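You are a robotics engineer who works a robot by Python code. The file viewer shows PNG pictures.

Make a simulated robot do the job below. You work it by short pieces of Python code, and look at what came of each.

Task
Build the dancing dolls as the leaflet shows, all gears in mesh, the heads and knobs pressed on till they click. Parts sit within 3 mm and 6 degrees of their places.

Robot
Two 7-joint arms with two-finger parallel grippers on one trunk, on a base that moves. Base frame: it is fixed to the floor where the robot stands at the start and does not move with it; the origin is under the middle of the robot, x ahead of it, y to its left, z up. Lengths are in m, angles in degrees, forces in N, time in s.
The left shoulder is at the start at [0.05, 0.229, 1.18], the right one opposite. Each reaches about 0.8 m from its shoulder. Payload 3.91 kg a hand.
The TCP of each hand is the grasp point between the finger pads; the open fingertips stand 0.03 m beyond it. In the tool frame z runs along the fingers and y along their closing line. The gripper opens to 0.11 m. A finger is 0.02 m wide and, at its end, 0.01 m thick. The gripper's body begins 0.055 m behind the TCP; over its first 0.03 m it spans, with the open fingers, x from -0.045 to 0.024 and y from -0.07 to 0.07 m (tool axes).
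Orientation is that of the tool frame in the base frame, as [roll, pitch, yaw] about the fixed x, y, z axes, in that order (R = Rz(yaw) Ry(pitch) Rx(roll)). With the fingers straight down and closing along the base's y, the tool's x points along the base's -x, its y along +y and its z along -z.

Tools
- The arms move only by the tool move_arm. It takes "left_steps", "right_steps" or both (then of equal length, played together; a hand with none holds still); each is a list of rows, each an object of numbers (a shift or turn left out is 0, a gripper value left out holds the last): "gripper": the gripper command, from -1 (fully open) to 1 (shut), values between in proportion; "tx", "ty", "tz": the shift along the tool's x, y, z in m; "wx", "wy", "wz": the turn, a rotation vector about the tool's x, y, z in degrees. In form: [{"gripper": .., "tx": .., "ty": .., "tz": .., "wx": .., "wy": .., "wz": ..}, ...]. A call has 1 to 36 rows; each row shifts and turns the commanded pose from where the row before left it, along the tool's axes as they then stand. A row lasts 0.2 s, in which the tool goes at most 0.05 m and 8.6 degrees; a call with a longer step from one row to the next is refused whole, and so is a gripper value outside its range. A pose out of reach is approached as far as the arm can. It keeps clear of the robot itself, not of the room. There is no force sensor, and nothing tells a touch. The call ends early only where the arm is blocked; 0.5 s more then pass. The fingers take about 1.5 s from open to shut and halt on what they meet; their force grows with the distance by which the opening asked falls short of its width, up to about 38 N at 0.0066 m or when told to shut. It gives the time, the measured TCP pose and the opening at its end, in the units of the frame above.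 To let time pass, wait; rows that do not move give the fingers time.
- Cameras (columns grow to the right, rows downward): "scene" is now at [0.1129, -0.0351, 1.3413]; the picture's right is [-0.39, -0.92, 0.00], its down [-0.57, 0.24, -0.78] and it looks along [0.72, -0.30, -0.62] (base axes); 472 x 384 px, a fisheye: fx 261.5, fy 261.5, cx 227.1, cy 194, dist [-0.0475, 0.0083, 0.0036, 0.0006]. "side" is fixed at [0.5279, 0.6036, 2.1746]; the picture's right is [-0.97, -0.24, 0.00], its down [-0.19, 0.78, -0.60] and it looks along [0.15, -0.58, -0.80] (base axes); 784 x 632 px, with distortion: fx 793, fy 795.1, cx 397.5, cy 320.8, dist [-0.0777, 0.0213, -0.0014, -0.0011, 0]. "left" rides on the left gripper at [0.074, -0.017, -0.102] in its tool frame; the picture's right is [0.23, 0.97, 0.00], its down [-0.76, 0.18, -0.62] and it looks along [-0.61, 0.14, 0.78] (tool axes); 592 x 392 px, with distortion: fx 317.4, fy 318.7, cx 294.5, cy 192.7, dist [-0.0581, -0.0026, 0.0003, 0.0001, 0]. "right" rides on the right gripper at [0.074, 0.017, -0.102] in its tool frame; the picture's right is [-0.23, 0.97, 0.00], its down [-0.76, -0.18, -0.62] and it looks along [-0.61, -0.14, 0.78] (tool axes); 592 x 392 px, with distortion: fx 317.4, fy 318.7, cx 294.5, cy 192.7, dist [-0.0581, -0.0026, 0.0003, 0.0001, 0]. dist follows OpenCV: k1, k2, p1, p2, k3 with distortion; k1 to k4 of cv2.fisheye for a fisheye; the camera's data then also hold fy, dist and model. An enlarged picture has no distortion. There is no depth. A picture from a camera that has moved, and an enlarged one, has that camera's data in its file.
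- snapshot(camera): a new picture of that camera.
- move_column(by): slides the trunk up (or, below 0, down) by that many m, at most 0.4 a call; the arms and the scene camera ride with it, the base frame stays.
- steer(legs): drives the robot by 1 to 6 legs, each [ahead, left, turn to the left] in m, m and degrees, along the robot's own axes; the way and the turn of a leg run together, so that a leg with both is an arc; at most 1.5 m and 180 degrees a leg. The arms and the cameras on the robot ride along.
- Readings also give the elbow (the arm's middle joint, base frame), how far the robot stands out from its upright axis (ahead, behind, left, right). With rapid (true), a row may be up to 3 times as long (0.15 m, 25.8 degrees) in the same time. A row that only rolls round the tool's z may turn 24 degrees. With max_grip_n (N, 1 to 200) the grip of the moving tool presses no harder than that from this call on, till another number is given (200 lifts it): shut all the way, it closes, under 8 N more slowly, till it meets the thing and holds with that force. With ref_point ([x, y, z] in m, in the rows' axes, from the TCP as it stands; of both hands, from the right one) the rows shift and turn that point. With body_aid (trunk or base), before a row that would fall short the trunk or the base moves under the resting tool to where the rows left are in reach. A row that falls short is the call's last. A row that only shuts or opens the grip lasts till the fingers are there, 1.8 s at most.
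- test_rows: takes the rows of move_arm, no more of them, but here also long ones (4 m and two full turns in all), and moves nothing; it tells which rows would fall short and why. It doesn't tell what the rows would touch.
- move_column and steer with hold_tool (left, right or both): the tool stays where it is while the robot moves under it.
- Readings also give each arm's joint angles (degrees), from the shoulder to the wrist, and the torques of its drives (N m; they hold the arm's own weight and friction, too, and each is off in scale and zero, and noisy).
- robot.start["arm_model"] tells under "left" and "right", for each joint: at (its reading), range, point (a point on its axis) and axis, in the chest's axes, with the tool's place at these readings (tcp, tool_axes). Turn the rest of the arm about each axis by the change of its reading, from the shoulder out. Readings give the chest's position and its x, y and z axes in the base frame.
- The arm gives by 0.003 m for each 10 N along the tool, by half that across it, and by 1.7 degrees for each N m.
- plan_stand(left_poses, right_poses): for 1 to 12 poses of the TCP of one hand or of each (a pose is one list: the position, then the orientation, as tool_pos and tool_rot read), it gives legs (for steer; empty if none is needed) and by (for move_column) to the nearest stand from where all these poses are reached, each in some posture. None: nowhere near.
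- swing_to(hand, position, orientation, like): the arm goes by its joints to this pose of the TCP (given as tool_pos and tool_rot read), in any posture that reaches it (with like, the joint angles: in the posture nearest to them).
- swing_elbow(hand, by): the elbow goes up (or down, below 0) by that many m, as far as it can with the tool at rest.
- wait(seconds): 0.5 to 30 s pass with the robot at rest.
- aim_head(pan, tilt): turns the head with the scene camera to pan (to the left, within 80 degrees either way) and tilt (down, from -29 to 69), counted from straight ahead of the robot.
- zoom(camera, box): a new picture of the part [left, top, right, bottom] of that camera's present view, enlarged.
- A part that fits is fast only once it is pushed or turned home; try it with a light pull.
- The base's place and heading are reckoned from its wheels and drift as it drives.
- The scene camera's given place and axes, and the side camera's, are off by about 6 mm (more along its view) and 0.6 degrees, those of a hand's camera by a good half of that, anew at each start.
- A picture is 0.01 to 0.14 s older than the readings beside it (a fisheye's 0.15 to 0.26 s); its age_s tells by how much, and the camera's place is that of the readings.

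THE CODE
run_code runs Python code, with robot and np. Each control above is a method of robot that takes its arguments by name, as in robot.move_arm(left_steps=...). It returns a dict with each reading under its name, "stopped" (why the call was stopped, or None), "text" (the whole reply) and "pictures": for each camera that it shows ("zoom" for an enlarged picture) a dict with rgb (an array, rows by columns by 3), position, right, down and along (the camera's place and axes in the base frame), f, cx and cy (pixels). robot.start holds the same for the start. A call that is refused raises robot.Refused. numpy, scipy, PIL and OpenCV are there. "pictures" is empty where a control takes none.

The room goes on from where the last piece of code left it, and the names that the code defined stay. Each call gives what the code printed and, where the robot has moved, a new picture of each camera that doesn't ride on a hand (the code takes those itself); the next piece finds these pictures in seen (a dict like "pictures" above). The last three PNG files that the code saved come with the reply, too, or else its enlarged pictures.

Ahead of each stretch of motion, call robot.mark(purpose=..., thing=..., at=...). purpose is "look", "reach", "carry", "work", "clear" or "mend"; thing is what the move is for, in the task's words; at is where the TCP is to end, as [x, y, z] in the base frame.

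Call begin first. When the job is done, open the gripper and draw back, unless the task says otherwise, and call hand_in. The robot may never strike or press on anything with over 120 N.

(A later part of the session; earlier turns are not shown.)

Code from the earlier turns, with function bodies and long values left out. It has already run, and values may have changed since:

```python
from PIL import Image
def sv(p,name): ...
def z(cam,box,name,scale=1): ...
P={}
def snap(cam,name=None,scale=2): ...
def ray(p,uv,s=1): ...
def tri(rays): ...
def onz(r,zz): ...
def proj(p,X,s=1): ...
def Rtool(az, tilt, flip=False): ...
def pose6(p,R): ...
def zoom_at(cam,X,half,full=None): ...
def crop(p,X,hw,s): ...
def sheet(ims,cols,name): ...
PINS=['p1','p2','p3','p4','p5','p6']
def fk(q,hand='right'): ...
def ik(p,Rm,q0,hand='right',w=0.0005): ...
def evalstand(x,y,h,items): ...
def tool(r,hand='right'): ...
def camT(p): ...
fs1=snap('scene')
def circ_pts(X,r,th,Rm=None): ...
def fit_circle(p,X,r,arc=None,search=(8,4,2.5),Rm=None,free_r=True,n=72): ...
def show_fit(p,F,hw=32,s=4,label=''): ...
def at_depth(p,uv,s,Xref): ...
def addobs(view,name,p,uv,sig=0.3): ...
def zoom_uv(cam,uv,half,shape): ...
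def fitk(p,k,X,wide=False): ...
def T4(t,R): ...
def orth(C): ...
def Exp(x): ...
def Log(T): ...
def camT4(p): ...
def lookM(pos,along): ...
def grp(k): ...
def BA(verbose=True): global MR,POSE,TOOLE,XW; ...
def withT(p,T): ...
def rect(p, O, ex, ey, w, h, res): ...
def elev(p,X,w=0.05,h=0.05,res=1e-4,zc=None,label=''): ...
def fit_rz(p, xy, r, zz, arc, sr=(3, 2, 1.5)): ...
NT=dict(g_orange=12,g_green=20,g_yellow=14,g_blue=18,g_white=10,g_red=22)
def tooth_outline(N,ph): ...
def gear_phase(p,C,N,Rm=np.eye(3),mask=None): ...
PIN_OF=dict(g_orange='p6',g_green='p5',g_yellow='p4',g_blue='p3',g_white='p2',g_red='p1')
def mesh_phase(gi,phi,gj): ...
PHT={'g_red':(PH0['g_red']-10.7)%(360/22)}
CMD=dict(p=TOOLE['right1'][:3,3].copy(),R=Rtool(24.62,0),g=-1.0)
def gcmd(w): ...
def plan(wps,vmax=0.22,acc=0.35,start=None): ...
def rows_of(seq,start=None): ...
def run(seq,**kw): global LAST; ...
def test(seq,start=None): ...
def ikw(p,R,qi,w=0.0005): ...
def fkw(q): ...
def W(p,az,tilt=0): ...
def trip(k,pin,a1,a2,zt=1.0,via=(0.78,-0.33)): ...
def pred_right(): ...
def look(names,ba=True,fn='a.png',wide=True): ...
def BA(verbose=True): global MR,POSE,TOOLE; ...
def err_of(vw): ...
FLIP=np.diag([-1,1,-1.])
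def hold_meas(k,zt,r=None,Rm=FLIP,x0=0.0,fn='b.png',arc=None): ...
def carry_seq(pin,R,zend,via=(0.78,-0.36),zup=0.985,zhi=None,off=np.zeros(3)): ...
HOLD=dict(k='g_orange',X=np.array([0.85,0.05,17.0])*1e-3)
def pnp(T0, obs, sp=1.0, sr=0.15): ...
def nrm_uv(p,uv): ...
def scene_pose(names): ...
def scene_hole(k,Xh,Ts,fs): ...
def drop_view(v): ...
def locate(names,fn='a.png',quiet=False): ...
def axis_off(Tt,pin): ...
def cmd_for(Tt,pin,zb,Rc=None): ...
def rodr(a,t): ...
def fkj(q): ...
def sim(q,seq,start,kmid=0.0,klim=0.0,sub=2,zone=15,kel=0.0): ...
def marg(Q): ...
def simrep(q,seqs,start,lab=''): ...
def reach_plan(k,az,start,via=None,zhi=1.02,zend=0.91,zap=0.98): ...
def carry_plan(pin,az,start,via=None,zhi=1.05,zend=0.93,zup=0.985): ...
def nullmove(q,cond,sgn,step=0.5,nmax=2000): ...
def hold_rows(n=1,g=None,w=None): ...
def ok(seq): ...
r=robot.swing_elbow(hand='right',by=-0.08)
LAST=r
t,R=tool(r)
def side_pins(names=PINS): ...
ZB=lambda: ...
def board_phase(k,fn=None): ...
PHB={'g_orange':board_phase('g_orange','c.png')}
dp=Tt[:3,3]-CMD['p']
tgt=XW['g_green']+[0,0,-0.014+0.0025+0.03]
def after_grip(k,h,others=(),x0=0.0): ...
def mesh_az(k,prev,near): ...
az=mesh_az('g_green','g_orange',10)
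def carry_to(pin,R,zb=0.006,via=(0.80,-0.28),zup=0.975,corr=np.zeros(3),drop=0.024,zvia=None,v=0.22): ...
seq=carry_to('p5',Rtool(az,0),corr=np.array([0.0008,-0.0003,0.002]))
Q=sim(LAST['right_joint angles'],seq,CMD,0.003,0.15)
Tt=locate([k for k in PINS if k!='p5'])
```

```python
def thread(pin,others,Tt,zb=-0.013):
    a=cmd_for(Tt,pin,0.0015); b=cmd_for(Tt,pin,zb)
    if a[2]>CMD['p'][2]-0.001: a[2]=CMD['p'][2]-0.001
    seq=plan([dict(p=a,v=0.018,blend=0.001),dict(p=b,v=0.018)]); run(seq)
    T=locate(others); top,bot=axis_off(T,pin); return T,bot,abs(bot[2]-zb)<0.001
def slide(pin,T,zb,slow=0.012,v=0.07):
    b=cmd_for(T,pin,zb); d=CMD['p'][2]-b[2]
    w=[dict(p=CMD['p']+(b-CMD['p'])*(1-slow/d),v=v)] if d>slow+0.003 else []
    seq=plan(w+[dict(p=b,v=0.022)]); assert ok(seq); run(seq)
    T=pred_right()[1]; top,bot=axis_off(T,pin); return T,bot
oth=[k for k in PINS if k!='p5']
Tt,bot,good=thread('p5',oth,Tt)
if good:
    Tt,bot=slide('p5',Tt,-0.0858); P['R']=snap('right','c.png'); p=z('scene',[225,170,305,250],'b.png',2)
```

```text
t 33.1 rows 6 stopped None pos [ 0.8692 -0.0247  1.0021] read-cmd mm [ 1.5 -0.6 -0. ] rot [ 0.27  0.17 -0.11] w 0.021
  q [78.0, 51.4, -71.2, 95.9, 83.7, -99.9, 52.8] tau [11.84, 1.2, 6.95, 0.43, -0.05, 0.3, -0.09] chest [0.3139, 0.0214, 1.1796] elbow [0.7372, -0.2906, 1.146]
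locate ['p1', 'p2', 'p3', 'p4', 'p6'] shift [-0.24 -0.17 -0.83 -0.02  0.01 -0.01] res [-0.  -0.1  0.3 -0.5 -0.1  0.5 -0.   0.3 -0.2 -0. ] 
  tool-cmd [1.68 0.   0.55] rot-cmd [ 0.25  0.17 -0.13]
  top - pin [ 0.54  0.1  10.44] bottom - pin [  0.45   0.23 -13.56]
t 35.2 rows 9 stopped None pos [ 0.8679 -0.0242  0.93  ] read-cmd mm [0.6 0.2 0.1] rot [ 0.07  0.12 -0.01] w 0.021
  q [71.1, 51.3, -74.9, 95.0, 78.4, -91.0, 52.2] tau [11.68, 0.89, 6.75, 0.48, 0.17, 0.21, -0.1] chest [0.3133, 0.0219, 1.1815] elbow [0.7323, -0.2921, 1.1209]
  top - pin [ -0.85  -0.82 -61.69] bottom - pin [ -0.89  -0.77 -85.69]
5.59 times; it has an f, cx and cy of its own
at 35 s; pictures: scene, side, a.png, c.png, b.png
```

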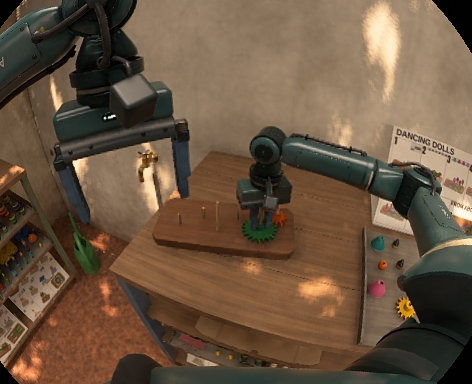

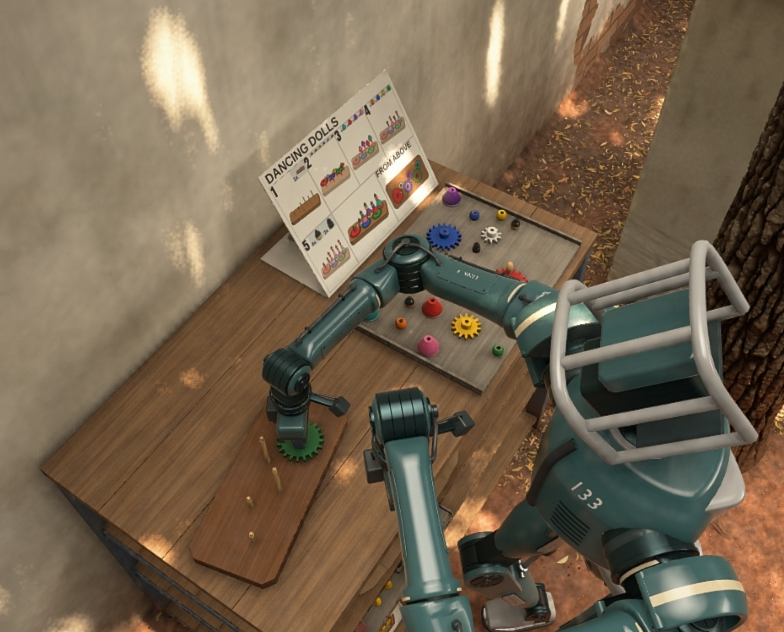

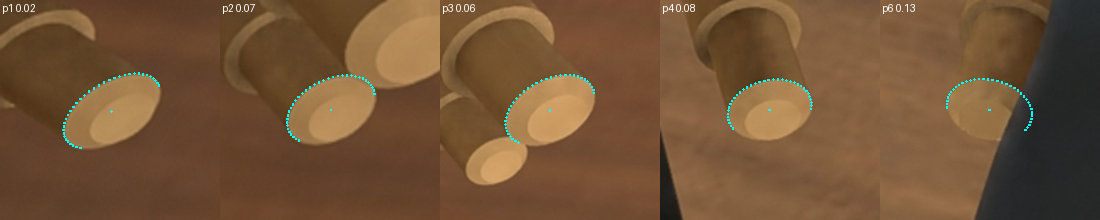

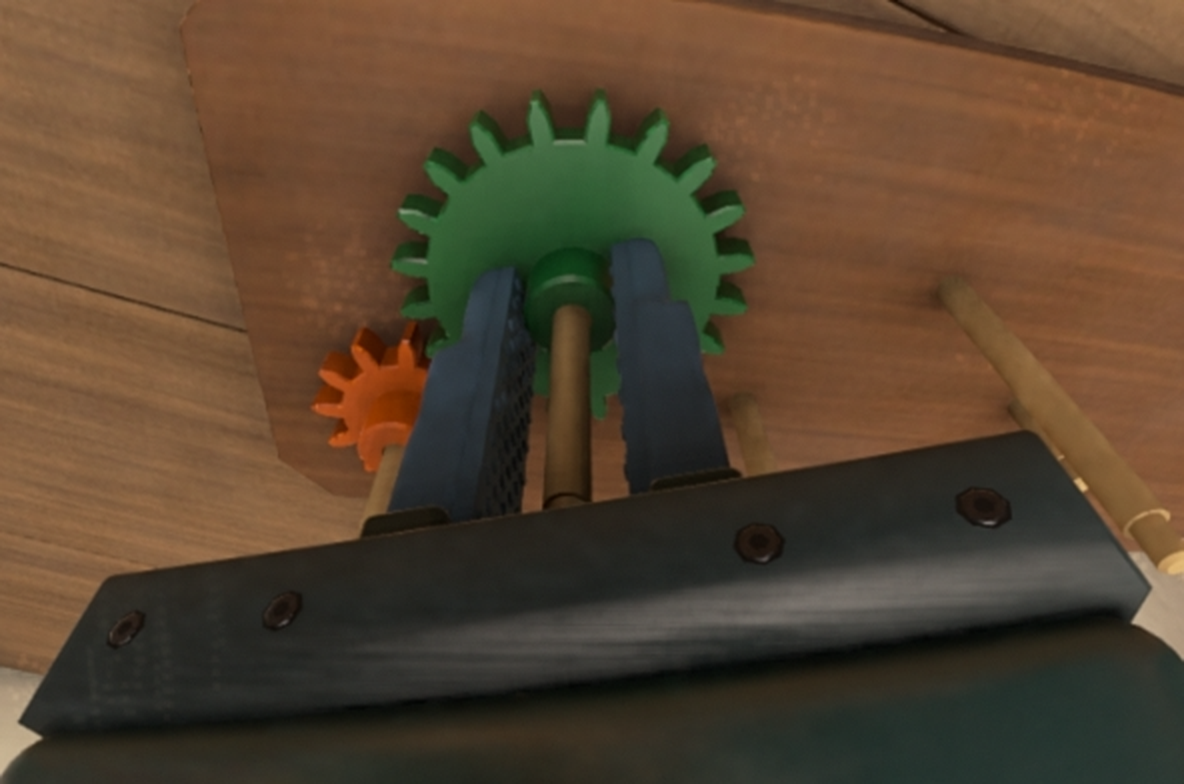

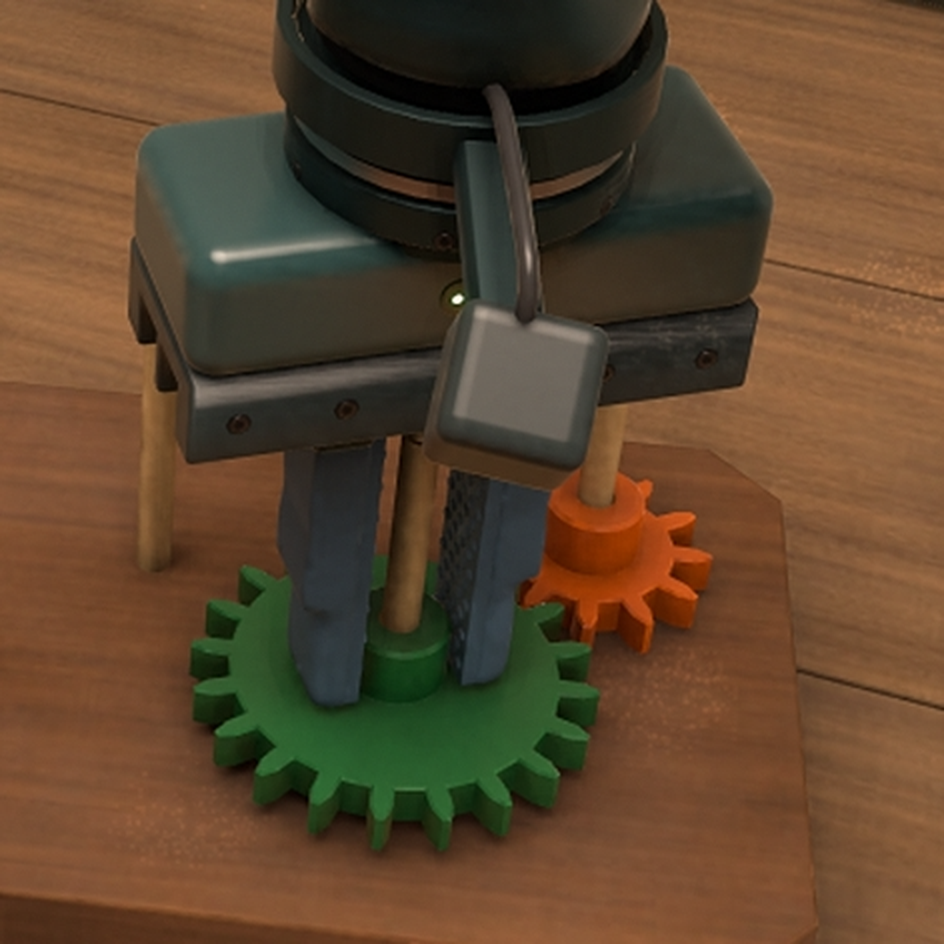

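```python
def release(name,w):
    robot.mark(purpose='clear',thing=name,at=[*map(float,CMD['p'][:2]),1.03]); run(hold_rows(1,w=w))
def reach_seq(tgt,R,w,via=(0.80,-0.28),zhi=1.03,zap=0.985,corr=np.array([0.0011,0.0005,0.0013]),start=None,blend0=0.018,zvia=None):
    st=start or CMD; e=np.array(tgt)-corr
    ws=[dict(p=[*st['p'][:2],zhi],blend=blend0,v=0.15)]
    if via is not None: ws+=[dict(p=[*via,zvia or zhi],blend=0.12)]
    return plan(ws+[dict(p=[*e[:2],zap],R=R,w=w,blend=0.04),dict(p=e+[0,0,0.02],v=0.12),dict(p=e,v=0.06)],start=st)
def gear_tgt(k): return XW[k]+[0,0,-0.014+0.0028+0.03]
tgt=gear_tgt('g_yellow')
st=dict(CMD,g=gcmd(0.036)); seq=reach_seq(tgt,Rtool(-15,0),0.036,via=(0.76,-0.24),start=st); assert ok(seq)
print(np.round(sim(LAST['right_joint angles'],seq,CMD,0.003,0.15)[::3]).astype(int))
release('green gear',0.036)
robot.mark(purpose='reach',thing='yellow gear',at=tgt.tolist())
run(seq+[dict(seq[-1],g=1.0)])
after_grip('g_yellow',0.024,['reds','pink'])
_=side_pins(); PHB['g_green']=board_phase('g_green','c.png'); PHB['g_orange']=board_phase('g_orange')
```

```text
[[  72   51  -74   95   79  -92   52]
 [  78   51  -70   96   84 -102   57]
 [  78   64  -67  108   88 -103   61]
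 [  73   91  -65  123   94  -96   61]
 [  71  120  -74  134   97  -83   51]
 [  72  138  -90  137   90  -71   38]
 [  71  134 -101  135   82  -63   41]]
t 35.8 rows 1 stopped None pos [ 0.8678 -0.0241  0.9299] read-cmd mm [0.5 0.3 0. ] rot [ 0.07  0.12 -0.01] w 0.036
  q [71.1, 51.3, -74.9, 95.0, 78.4, -91.0, 52.2] tau [11.94, 1.28, 6.89, 0.58, 0.05, 0.12, -0.06] chest [0.3132, 0.022, 1.1815] elbow [0.7323, -0.2921, 1.1209]
t 41.2 rows 21 stopped None pos [ 0.6254 -0.3636  0.9123] read-cmd mm [ 0.3 -0.3  3. ] rot [ 0.33 -0.3  -0.2 ] w 0.0208
  q [76.9, 135.5, -103.5, 134.7, 80.4, -67.1, 39.7] tau [-4.55, 2.24, 5.01, 0.24, -0.03, 0.09, -0.04] chest [0.3137, 0.0222, 1.1785] elbow [0.3686, -0.4606, 1.2222]
locate ['pink'] shift [-0.48 -0.14 -0.44 -0.01 -0.01  0.01] res [-0.   0.3] 
  tool-cmd [ 0.08 -0.52  3.4 ] rot-cmd [ 0.25 -0.25 -0.21]
tool-cmd [ 0.08 -0.52  3.4 ] tilt [ 0.25 -0.25]
g_yellow in hand: by height [-0.37  0.1  20.9 ] by size [-0.52  0.06 21.14] rms 0.07
phase in hand 13.75
  p1 [-0.04  0.04] 0.03;  p2 [ 0.06 -0.04] 0.04;  p3 [-0.01 -0.03] 0.05;  p4 [0.05 0.04] 0.04;  p5 [-0.02  0.02] 0.09;  p6 [0.04 0.02] 0.06;
g_green phase (np.float64(10.75), np.float64(1.42996748800889)) plan 11.8
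g_orange phase (np.float64(23.25), np.float64(2.0908142777928234)) plan 22.3
at 41 s; pictures: scene, side, b.png, a.png, c.png
```

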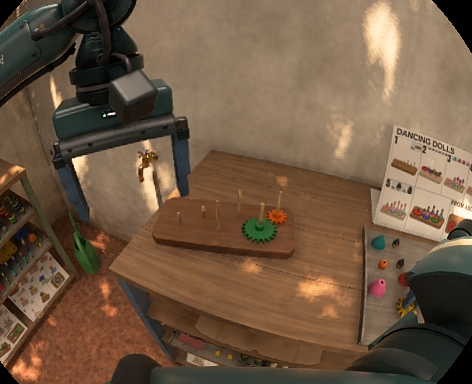

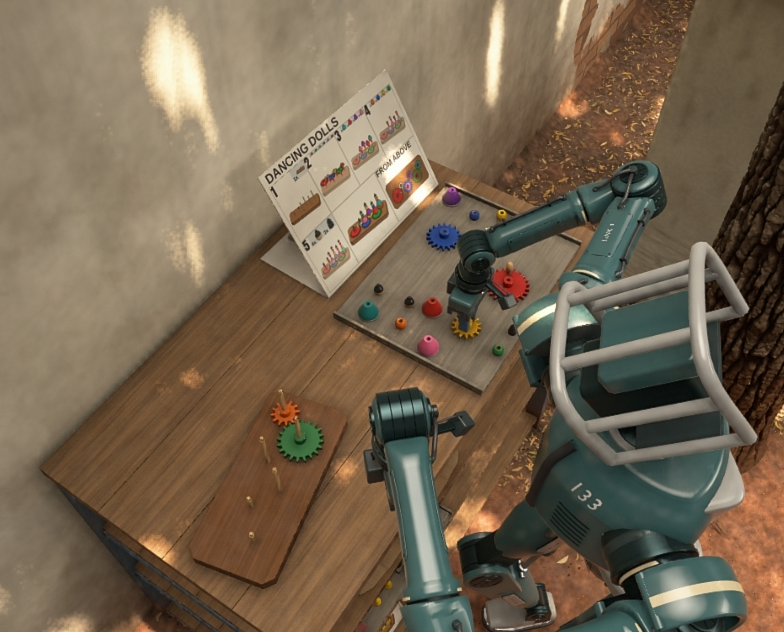

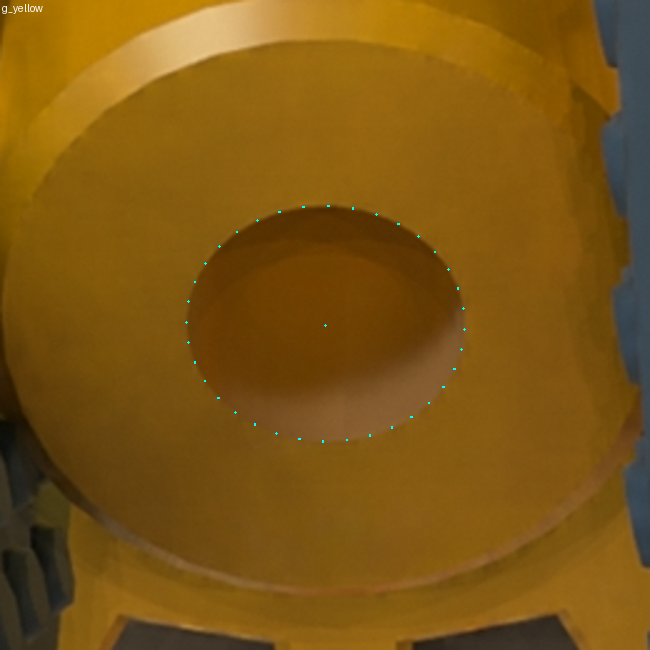

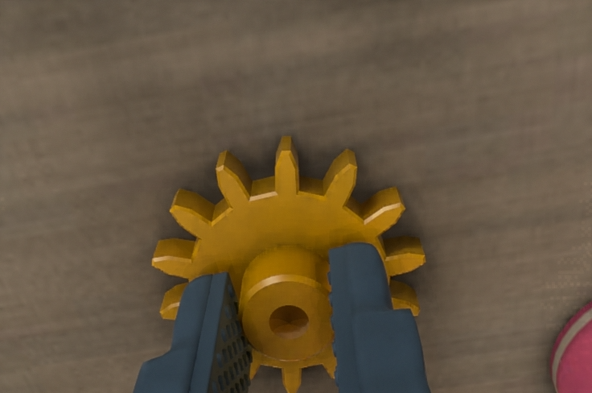

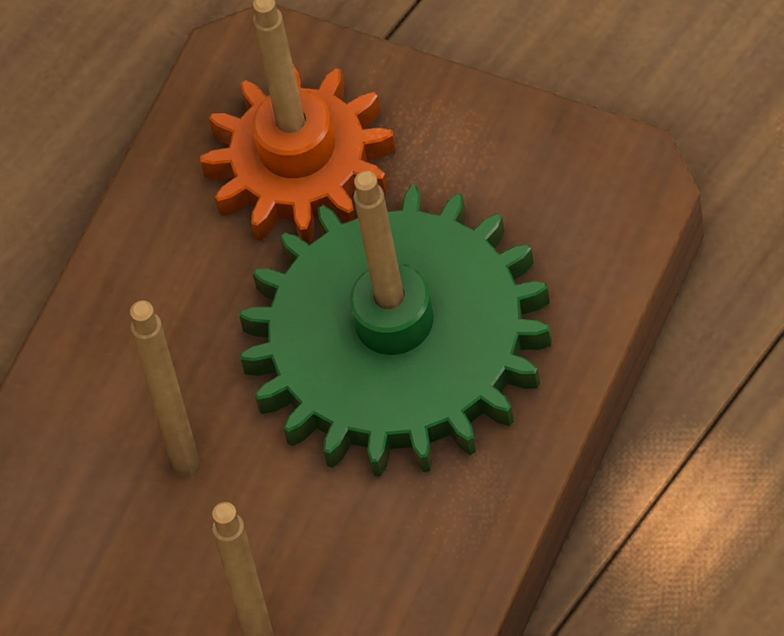

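```python
def hub_z(k):
    fd=snap('side'); T=POSE['side0']; C=np.r_[XW[PIN_OF[k]][:2],ZB()+0.024]
    p=withT(zoom_uv('side',proj(withT(fd,T),C)[0],60,fd['rgb'].shape),T)
    best=max(((gear_phase(p,np.r_[C[:2],ZB()+0.010+dz],NT[k]),dz) for dz in np.arange(-0.003,0.0031,0.0005)),key=lambda t:t[0][1]); print(k,'best disc height offset',best); return best
hub_z('g_green'); hub_z('g_orange')
az=mesh_az('g_yellow','g_green',10)
CORR=np.array([0.0014,-0.0001,0.0008])
seq=carry_to('p4',Rtool(az,0),corr=CORR,via=(0.76,-0.26)); assert ok(seq)
robot.mark(purpose='carry',thing='yellow gear',at=[*map(float,XW['p4'][:2]),0.933])
run(seq); P['R']=snap('right','c.png')
oth=[k for k in PINS if k!='p4']
Tt=locate(oth); _=axis_off(Tt,'p4'); _=hold_meas('g_yellow',HOLD['X'][2])
```

```text
g_green best disc height offset ((np.float64(10.75), np.float64(2.2158016761762918)), np.float64(-0.002))
g_orange best disc height offset ((np.float64(22.75), np.float64(2.3451227753251347)), np.float64(-0.001))
want phase 12.3 off plan -1.4 az -1.4
t 45.5 rows 20 stopped None pos [0.9146 0.0262 1.0269] read-cmd mm [ 2.5 -1.   2. ] rot [ 0.1  -0.   -0.27] w 0.0208
  q [83.2, 39.0, -72.2, 78.3, 81.9, -101.9, 63.9] tau [14.37, -0.35, 6.26, -0.21, -0.03, 0.14, -0.08] chest [0.3144, 0.0211, 1.1809] elbow [0.7596, -0.2263, 1.1588]
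locate ['p2', 'p3', 'p5', 'p6'] shift [ 0.02  0.54  0.42 -0.03  0.01  0.02] res [ 0.1 -0.2 -0.1  0.3  0.4  0.  -0.2 -0.3] 
  tool-cmd [ 1.29 -0.54  1.82] rot-cmd [ 0.13  0.03 -0.28]
  top - pin [-0.04 -0.27 31.02] bottom - pin [-0.13 -0.34  7.02]
g_yellow in hand: by height [-0.47  0.08 21.02] by size [-0.77 -0.01 21.51] rms 0.07
at 46 s; pictures: scene, side, c.png, a.png, b.png
```

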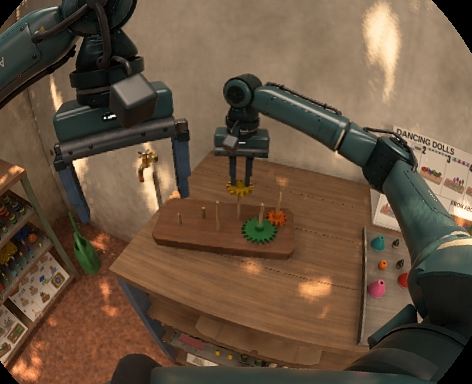

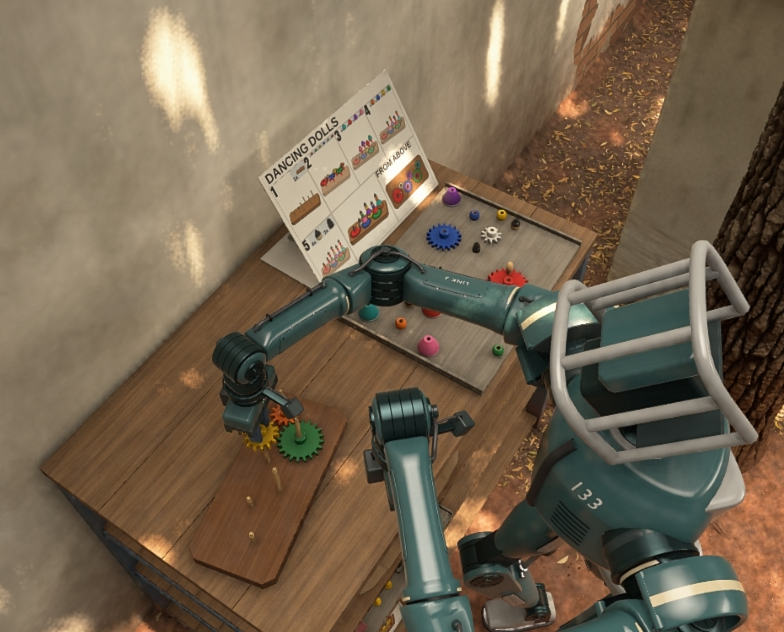

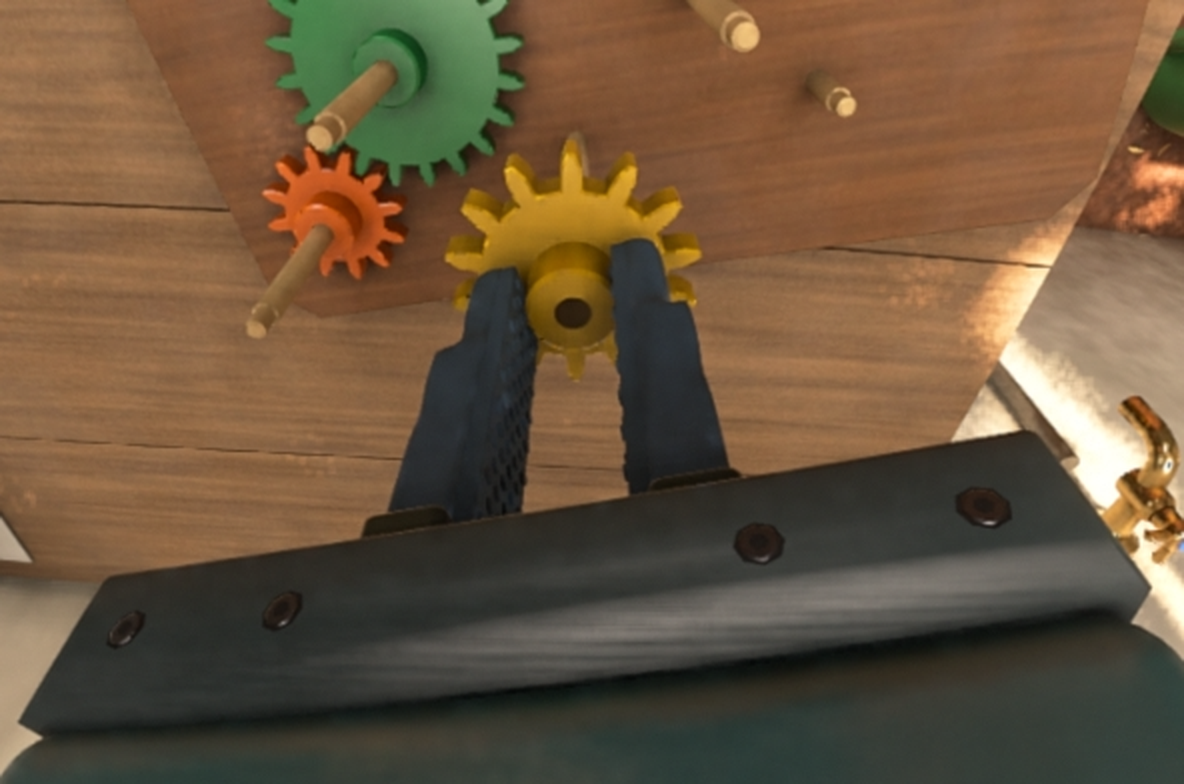

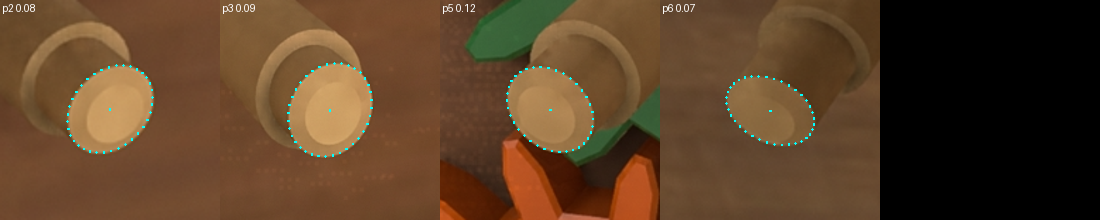

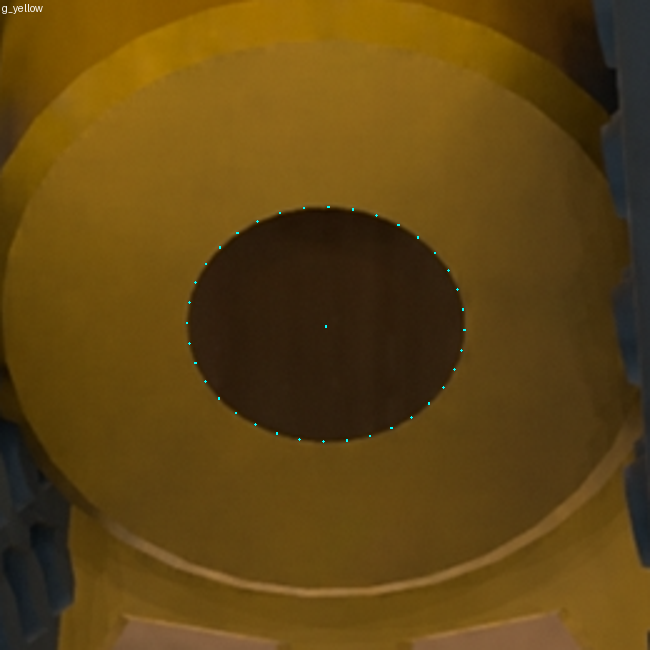

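```python
Tc=Tt@MR; full=snap('right')
for k in ('g_orange','g_green'):
    C=np.r_[XW[PIN_OF[k]][:2],ZB()+0.01]; p=withT(zoom_uv('right',proj(withT(full,Tc),C)[0],100,full['rgb'].shape),Tc)
    print(k,max(((gear_phase(p,C+[0,0,dz],NT[k]),dz) for dz in np.arange(-0.003,0.0031,0.0005)),key=lambda t:t[0][1]))
Tt,bot,good=thread('p4',oth,Tt)
if good:
    Tt,bot=slide('p4',Tt,-0.0868); P['R']=snap('right','c.png'); p=z('scene',[205,170,285,250],'b.png',2)
```

```text
g_orange ((np.float64(22.75), np.float64(2.293387264128077)), np.float64(-0.001))
g_green ((np.float64(10.5), np.float64(2.3364712116920443)), np.float64(-0.0025))
t 47.3 rows 6 stopped None pos [0.9139 0.027  1.0053] read-cmd mm [ 1.7 -0.6  0.4] rot [ 0.1  -0.   -0.27] w 0.0206
  q [81.0, 39.1, -72.7, 78.5, 80.8, -99.8, 63.8] tau [14.71, 0.26, 6.84, 0.33, -0.04, 0.13, -0.02] chest [0.3142, 0.0211, 1.1809] elbow [0.7545, -0.2253, 1.1461]
locate ['p2', 'p3', 'p5', 'p6'] shift [-0.32 -0.35  0.16  0.02  0.01 -0.01] res [-0.1 -0.5 -0.1  0.3  0.3  0.2 -0.3 -0. ] 
  tool-cmd [ 1.34 -0.77  0.66] rot-cmd [ 0.1   0.05 -0.29]
  top - pin [ 0.12 -0.17  9.84] bottom - pin [  0.02  -0.26 -14.16]
at 47 s; pictures: scene, side, a.png
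```

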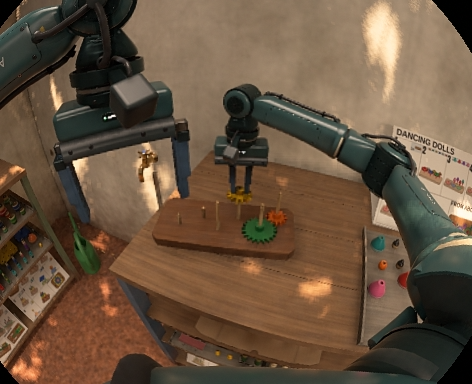

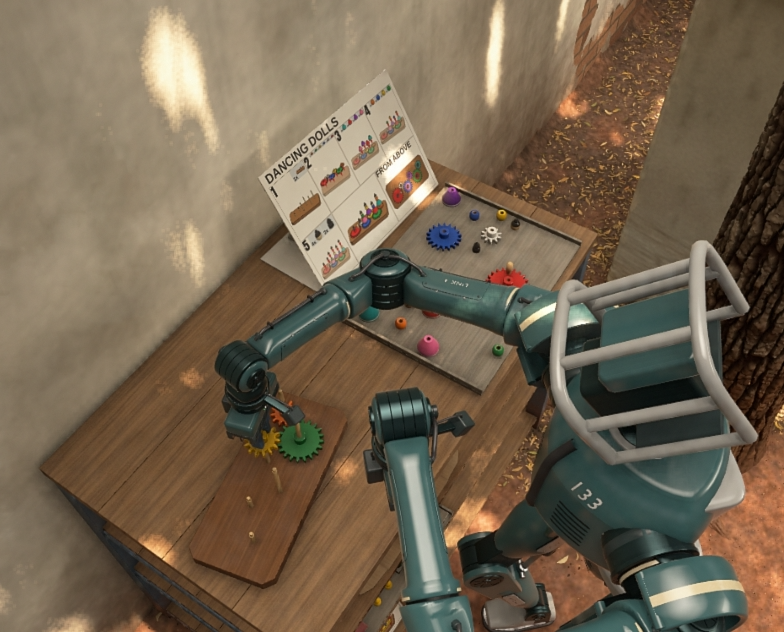

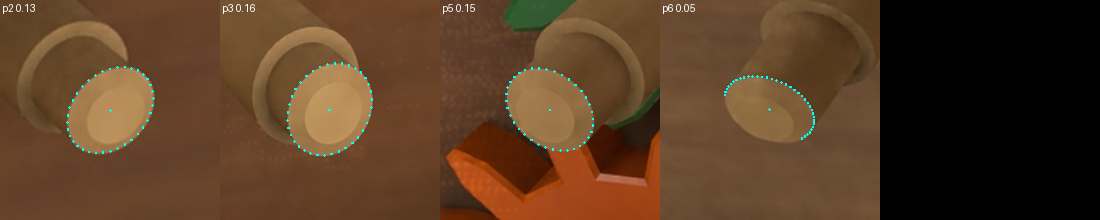

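```python
def thread(pin,others,Tt,zb=-0.013):
    a=cmd_for(Tt,pin,0.0015); b=cmd_for(Tt,pin,zb)
    if a[2]>CMD['p'][2]-0.001: a[2]=CMD['p'][2]-0.001
    seq=plan([dict(p=a,v=0.02,blend=0.001),dict(p=b,v=0.02)]); run(seq)
    T=locate(others); top,bot=axis_off(T,pin); return T,bot,bot[2]<zb+0.0015
ZB=lambda: XW['p6'][2]-0.0875
Tt,bot=slide('p4',Tt,-0.0872); P['R']=snap('right','c.png'); p=z('scene',[205,170,285,250],'b.png',2)
```

```text
t 49.3 rows 9 stopped None pos [0.9138 0.0283 0.9338] read-cmd mm [1.6 0.5 2. ] rot [ 0.1  -0.   -0.27] w 0.0206
  q [75.2, 39.1, -76.4, 77.5, 78.0, -91.5, 63.2] tau [14.19, -0.07, 6.28, 0.96, 0.06, 0.22, -0.03] chest [0.3142, 0.0209, 1.1803] elbow [0.7528, -0.2276, 1.1194]
  top - pin [  0.02   0.33 -62.22] bottom - pin [ -0.09   0.24 -86.22]
5.71 times; it has an f, cx and cy of its own
at 49 s; pictures: scene, side, c.png, b.png
```

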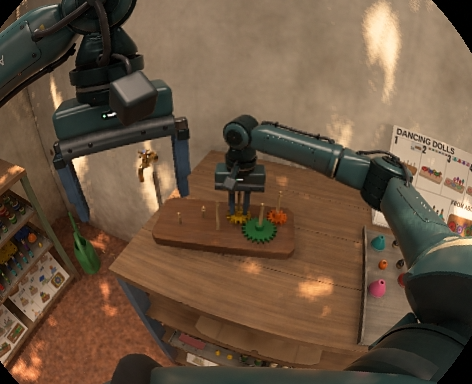

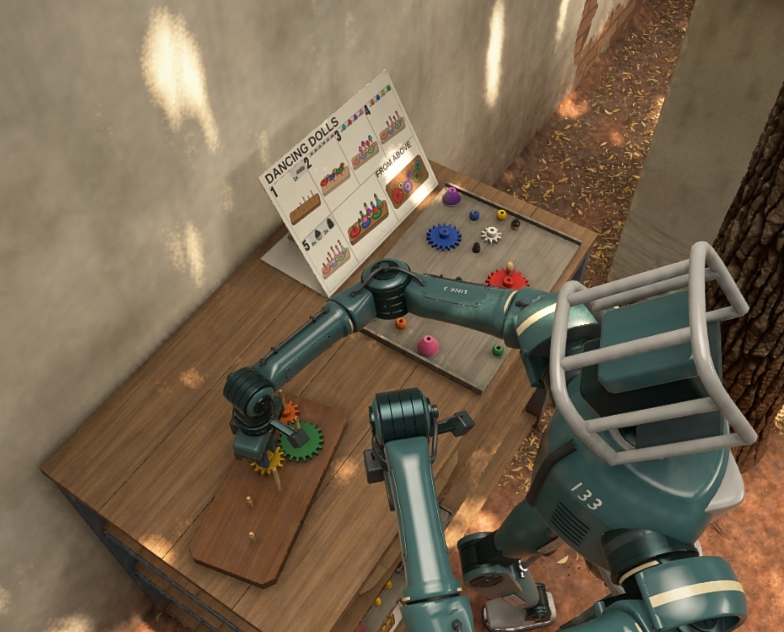

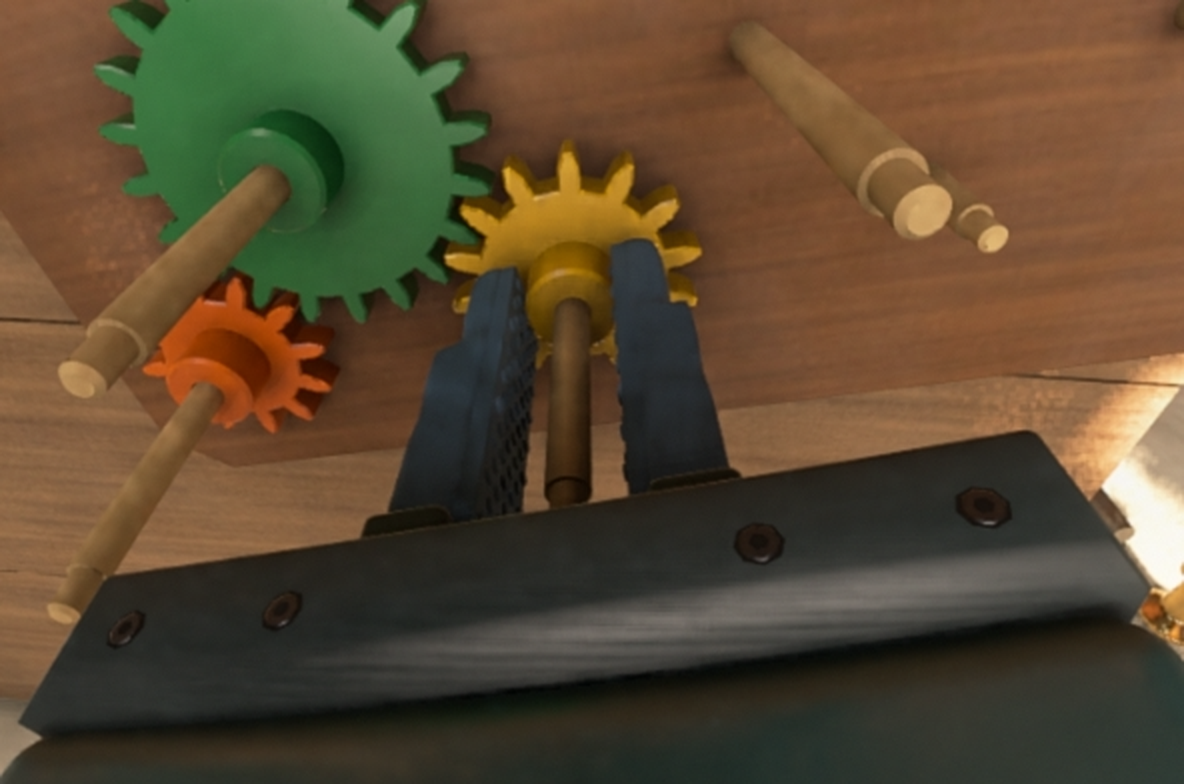

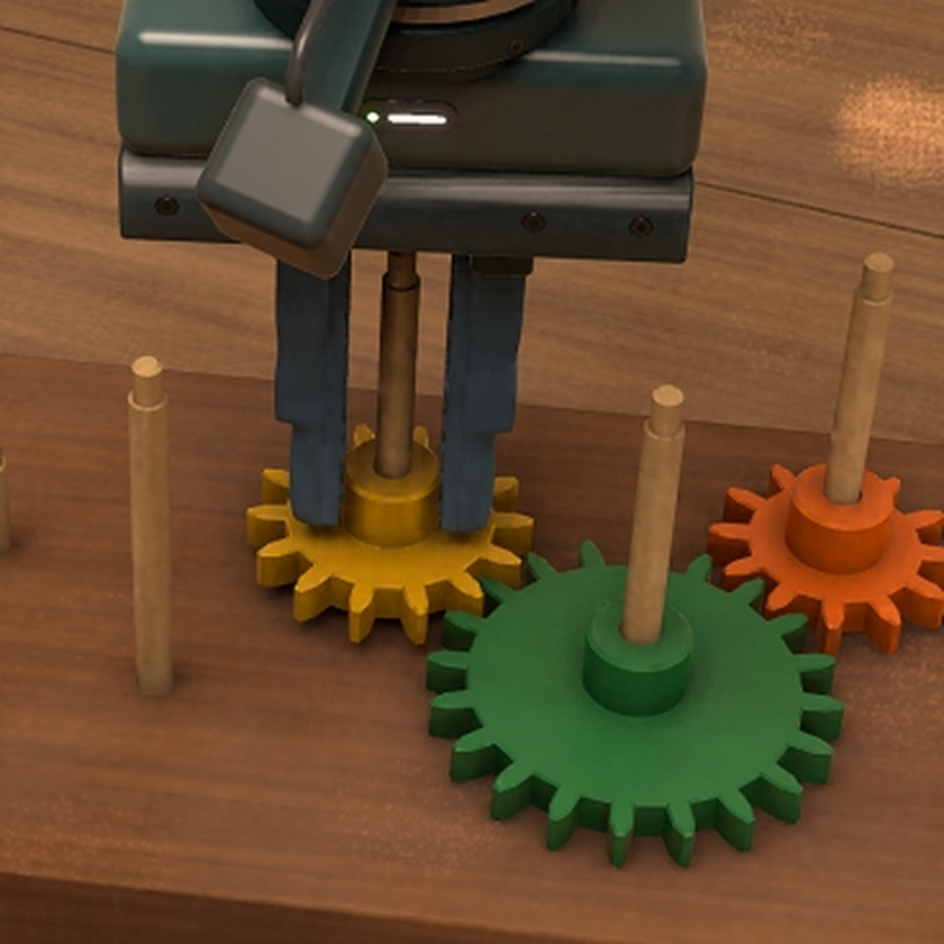

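```python
def next_part(prev,name,tgt,R,w,wrel=0.036,force=None,**kw):
    st=dict(CMD,g=gcmd(wrel)); seq=reach_seq(tgt,R,w,start=st,**kw); assert ok(seq)
    release(prev,wrel)
    robot.mark(purpose='reach',thing=name,at=[float(a) for a in tgt])
    run(seq+[dict(seq[-1],g=1.0)],**({'max_grip_n':force} if force else {}))
next_part('yellow gear','blue gear',gear_tgt('g_blue'),Rtool(-20,0),0.036,via=(0.81,-0.28),corr=np.array([0.001,0.0005,0.0015]))
after_grip('g_blue',0.024,['g_green'][:0]+['purple','blueb'])
_=side_pins(); PHB['g_yellow']=board_phase('g_yellow','c.png'); PHB['g_green']=board_phase('g_green')
```

```text
t 50.0 rows 1 stopped None pos [0.9138 0.0279 0.9353] read-cmd mm [1.6 0.1 3.5] rot [ 0.1  -0.   -0.27] w 0.0361
  q [75.3, 38.9, -76.3, 77.3, 78.0, -91.6, 63.0] tau [14.83, 0.69, 6.54, 0.63, 0.05, 0.06, 0.01] chest [0.3142, 0.0209, 1.1803] elbow [0.7528, -0.2276, 1.1194]
t 56.3 rows 26 stopped None pos [ 0.7197 -0.5965  0.9118] read-cmd mm [-0.3 -0.9  2.7] rot [ 0.09 -0.03 -0.1 ] w 0.0207
  q [80.5, 117.2, -102.6, 73.8, 100.6, -71.2, -0.9] tau [-2.85, 2.39, 6.14, -1.87, 0.02, 0.14, -0.01] chest [0.3138, 0.0225, 1.1791] elbow [0.4626, -0.4758, 1.1949]
locate ['purple', 'blueb'] shift [-0.93 -0.4   0.11 -0.01  0.   -0.  ] res [-0.5 -0.6  0.4  0.8] 
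  tool-cmd [ 0.15 -1.15  2.04] rot-cmd [ 0.12 -0.02 -0.15]
tool-cmd [ 0.15 -1.15  2.04] tilt [ 0.12 -0.02]
g_blue in hand: by height [-0.37  0.04 19.34] by size [-0.45  0.02 19.47] rms 0.09
phase in hand 0.25
  p1 [-0.05  0.1 ] 0.07;  p2 [0.06 0.02] 0.05;  p3 [-0.02  0.02] 0.08;  p4 [0.04 0.1 ] 0.05;  p5 [-0.01  0.1 ] 0.08;  p6 [0.05 0.09] 0.06;
g_yellow phase (np.float64(12.5), np.float64(2.5228345950206825)) plan 11.8
g_green phase (np.float64(10.75), np.float64(2.0543827012237372)) plan 11.8
at 56 s; pictures: scene, side, b.png, a.png, c.png
```

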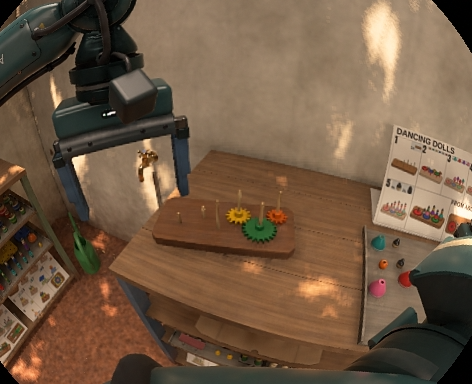

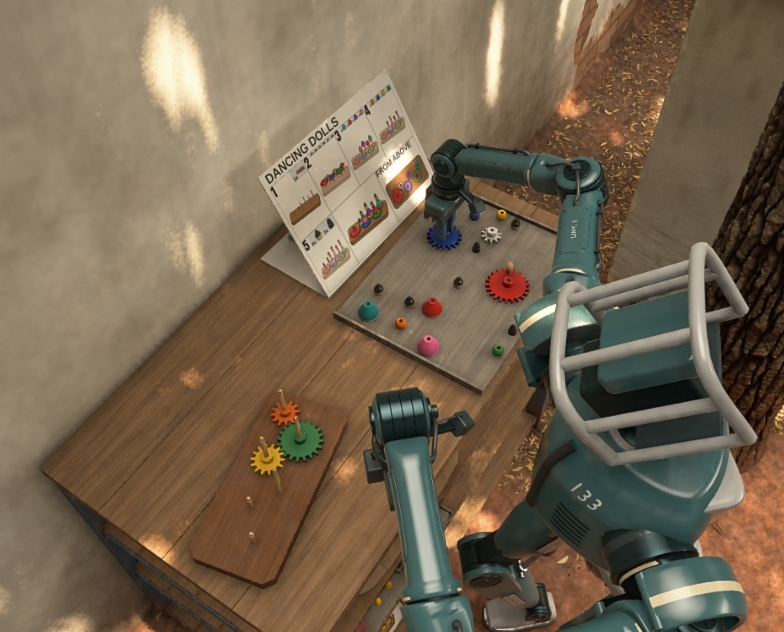

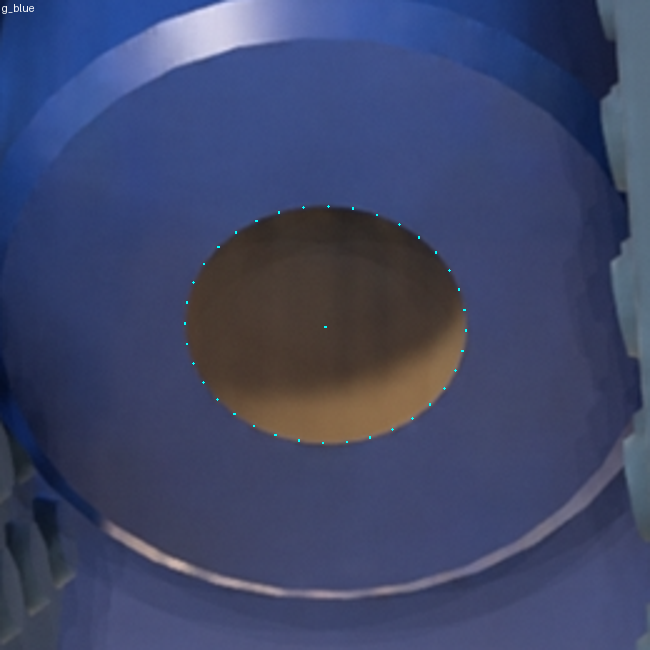

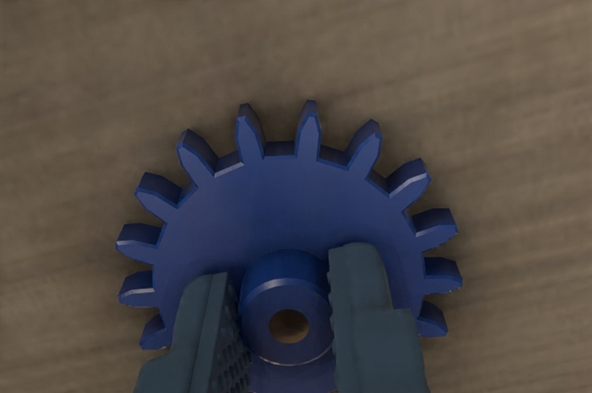

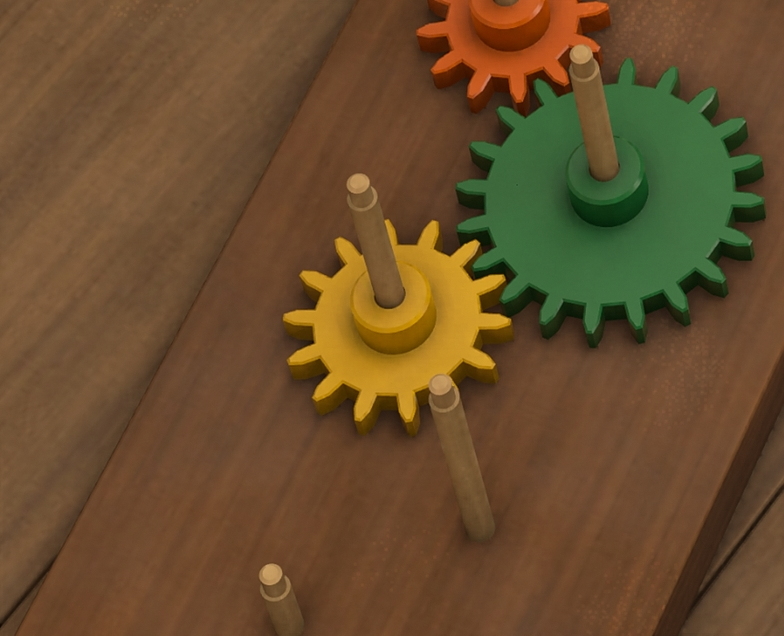

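```python
def put(k,name,pin,R,zseat,corr=None,via=(0.80,-0.28),maxoff=0.002,oth=None,**kw):
    global Tt
    seq=carry_to(pin,R,corr=CORR if corr is None else corr,via=via,**kw); assert ok(seq)
    robot.mark(purpose='carry',thing=name,at=[float(a) for a in XW[pin]+[0,0,zseat]-R.apply(HOLD['X']+HOLD['ax']*HOLD['h'])])
    run(seq); oth=oth or [a for a in PINS if a!=pin]
    Tt=locate(oth); top,bot=axis_off(Tt,pin); Xz,Xr,_=hold_meas(k,HOLD['X'][2],x0=HOLD['X'][0])
    if np.linalg.norm(Xz-HOLD['X'])>0.0005 or np.linalg.norm(bot[:2])>maxoff: print('HALT at hover'); return False
    Tt,bot,good=thread(pin,oth,Tt)
    if not good: print('HALT at shoulder'); return False
    Tt,bot=slide(pin,Tt,zseat); snap('right','c.png')
    zoom=robot.zoom(camera='scene',box=[int(a) for a in (lambda u:(u[0]-40,u[1]-45,u[0]+40,u[1]+35))(proj(fs1,XW[pin]+[0,0,zseat+0.02])[0])])['pictures']['zoom']
    Image.fromarray(zoom['rgb'].astype(np.uint8)).resize((900,900),Image.LANCZOS).save('b.png'); return True
az=mesh_az('g_blue','g_yellow',12)
CORR=np.array([0.0013,-0.0005,0.0012])
put('g_blue','blue gear','p3',Rtool(az,0),-0.0874)
```

```text
want phase 9.7 off plan 0.8 az 9.5
t 61.3 rows 24 stopped None pos [0.8749 0.0774 1.0229] read-cmd mm [ 2.9 -0.   0. ] rot [-0.13  0.18  0.04] w 0.0206
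  q [84.3, 33.9, -75.3, 82.1, 83.8, -100.7, 62.1] tau [14.47, 0.22, 6.66, 0.4, -0.06, 0.21, 0.0] chest [0.3144, 0.0212, 1.1824] elbow [0.7626, -0.198, 1.1614]
locate ['p1', 'p4', 'p5', 'p6'] shift [-0.29  0.02 -0.7  -0.01 -0.01  0.04] res [ 0.2  0.1  0.   0.3  0.2  0.3 -0.5 -0.5] 
  tool-cmd [ 2.93 -0.54  0.92] rot-cmd [-0.02  0.17 -0.03]
  top - pin [ 1.55  0.   29.71] bottom - pin [ 1.49 -0.05  5.71]
g_blue in hand: by height [-0.42  0.04 19.41] by size [-0.69 -0.03 19.84] rms 0.05
t 62.7 rows 6 stopped None pos [0.8725 0.0766 1.0094] read-cmd mm [ 2.  -0.9  5.2] rot [-0.08 -0.11 -0.16] w 0.0207
  q [82.7, 34.0, -75.7, 82.8, 82.4, -99.3, 62.7] tau [11.72, -1.99, 4.47, 0.51, 0.48, 0.4, -0.03] chest [0.314, 0.0208, 1.1827] elbow [0.7629, -0.1979, 1.1521]
locate ['p1', 'p4', 'p5', 'p6'] shift [-0.5   0.22  0.52 -0.01 -0.01  0.04] res [-0.3  0.1  0.3  0.2  0.3  0.1 -0.3 -0.4] 
  tool-cmd [ 2.2  -0.2   4.65] rot-cmd [-0.06 -0.12 -0.19]
  top - pin [-0.57  0.38 14.74] bottom - pin [-0.51  0.31 -9.26]
HALT at shoulder
at 63 s; pictures: scene, side, b.png, a.png
```

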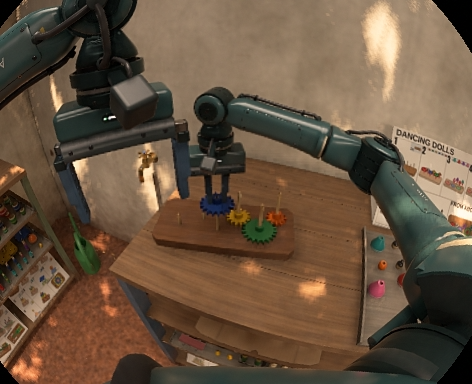

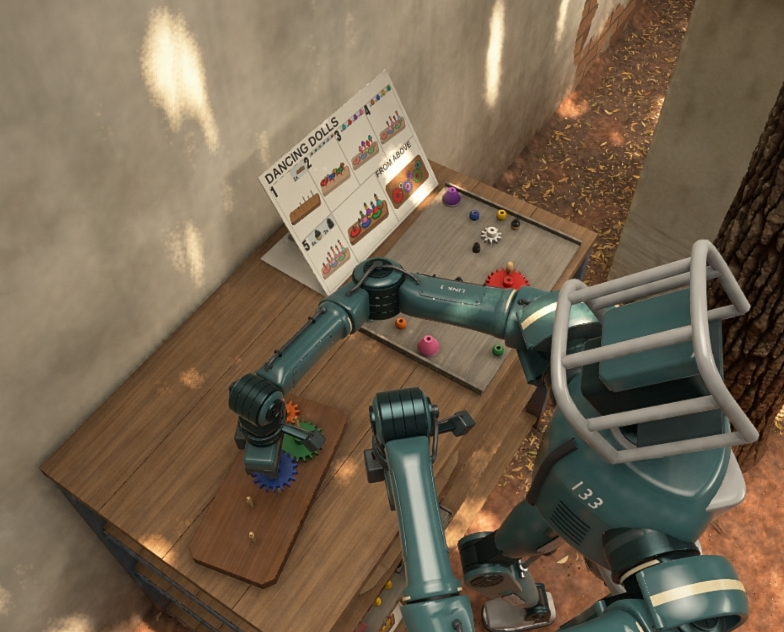

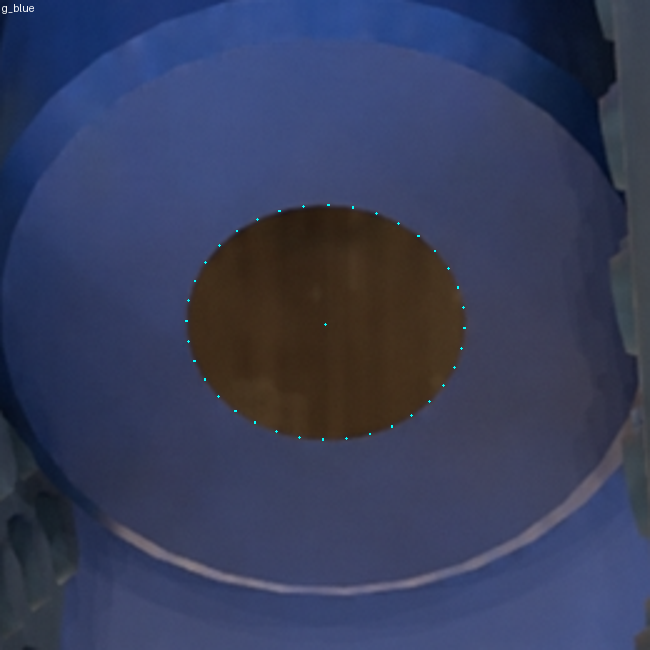

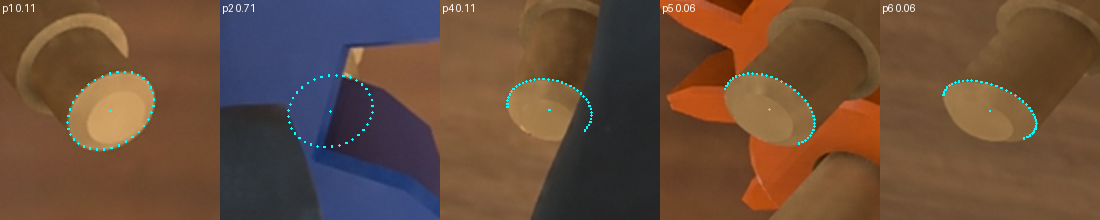

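```python
def nudge(pin,oth,T,bot,gain=1.2,ease=0.0028,zb=-0.013):
    c=dict(CMD); d=np.r_[-bot[:2]*gain,0]
    seq=[dict(c,p=c['p']+[0,0,ease]+d*0.5),dict(c,p=c['p']+[0,0,ease]+d),dict(c,p=c['p']+[0,0,ease*0.5]+d),dict(c,p=c['p']+d)]
    run(seq); T=locate(oth); top,bot=axis_off(T,pin); return T,bot,bot[2]<zb+0.0018
oth=['p1','p4','p5','p6']; top,bot=axis_off(Tt,'p3')
Tt,bot,good=nudge('p3',oth,Tt,bot); _=hold_meas('g_blue',HOLD['X'][2])
```

```text
top - pin [-0.57  0.38 14.74] bottom - pin [-0.51  0.31 -9.26]
t 63.8 rows 4 stopped None pos [0.8732 0.0767 1.0049] read-cmd mm [ 2.1 -0.4  0.7] rot [-0.1  -0.02 -0.06] w 0.0206
  q [82.4, 34.0, -75.8, 82.8, 82.3, -99.2, 62.6] tau [13.4, -1.59, 6.65, 1.25, 0.63, 0.58, -0.05] chest [0.3137, 0.0209, 1.1808] elbow [0.7586, -0.1983, 1.1524]
locate ['p1', 'p4', 'p5', 'p6'] shift [-0.28 -0.06 -0.25  0.04 -0.02  0.07] res [-0.3  0.2  0.7  0.1  0.5  0.2 -1.  -0.3] 
  tool-cmd [1.74 0.06 1.77] rot-cmd [-0.15 -0.04 -0.09]
  top - pin [-0.45  0.24 11.86] bottom - pin [ -0.41   0.13 -12.14]
g_blue in hand: by height [-0.37  0.04 19.41] by size [-0.17  0.09 19.08] rms 0.23
at 64 s; pictures: scene, side, a.png, b.png
```

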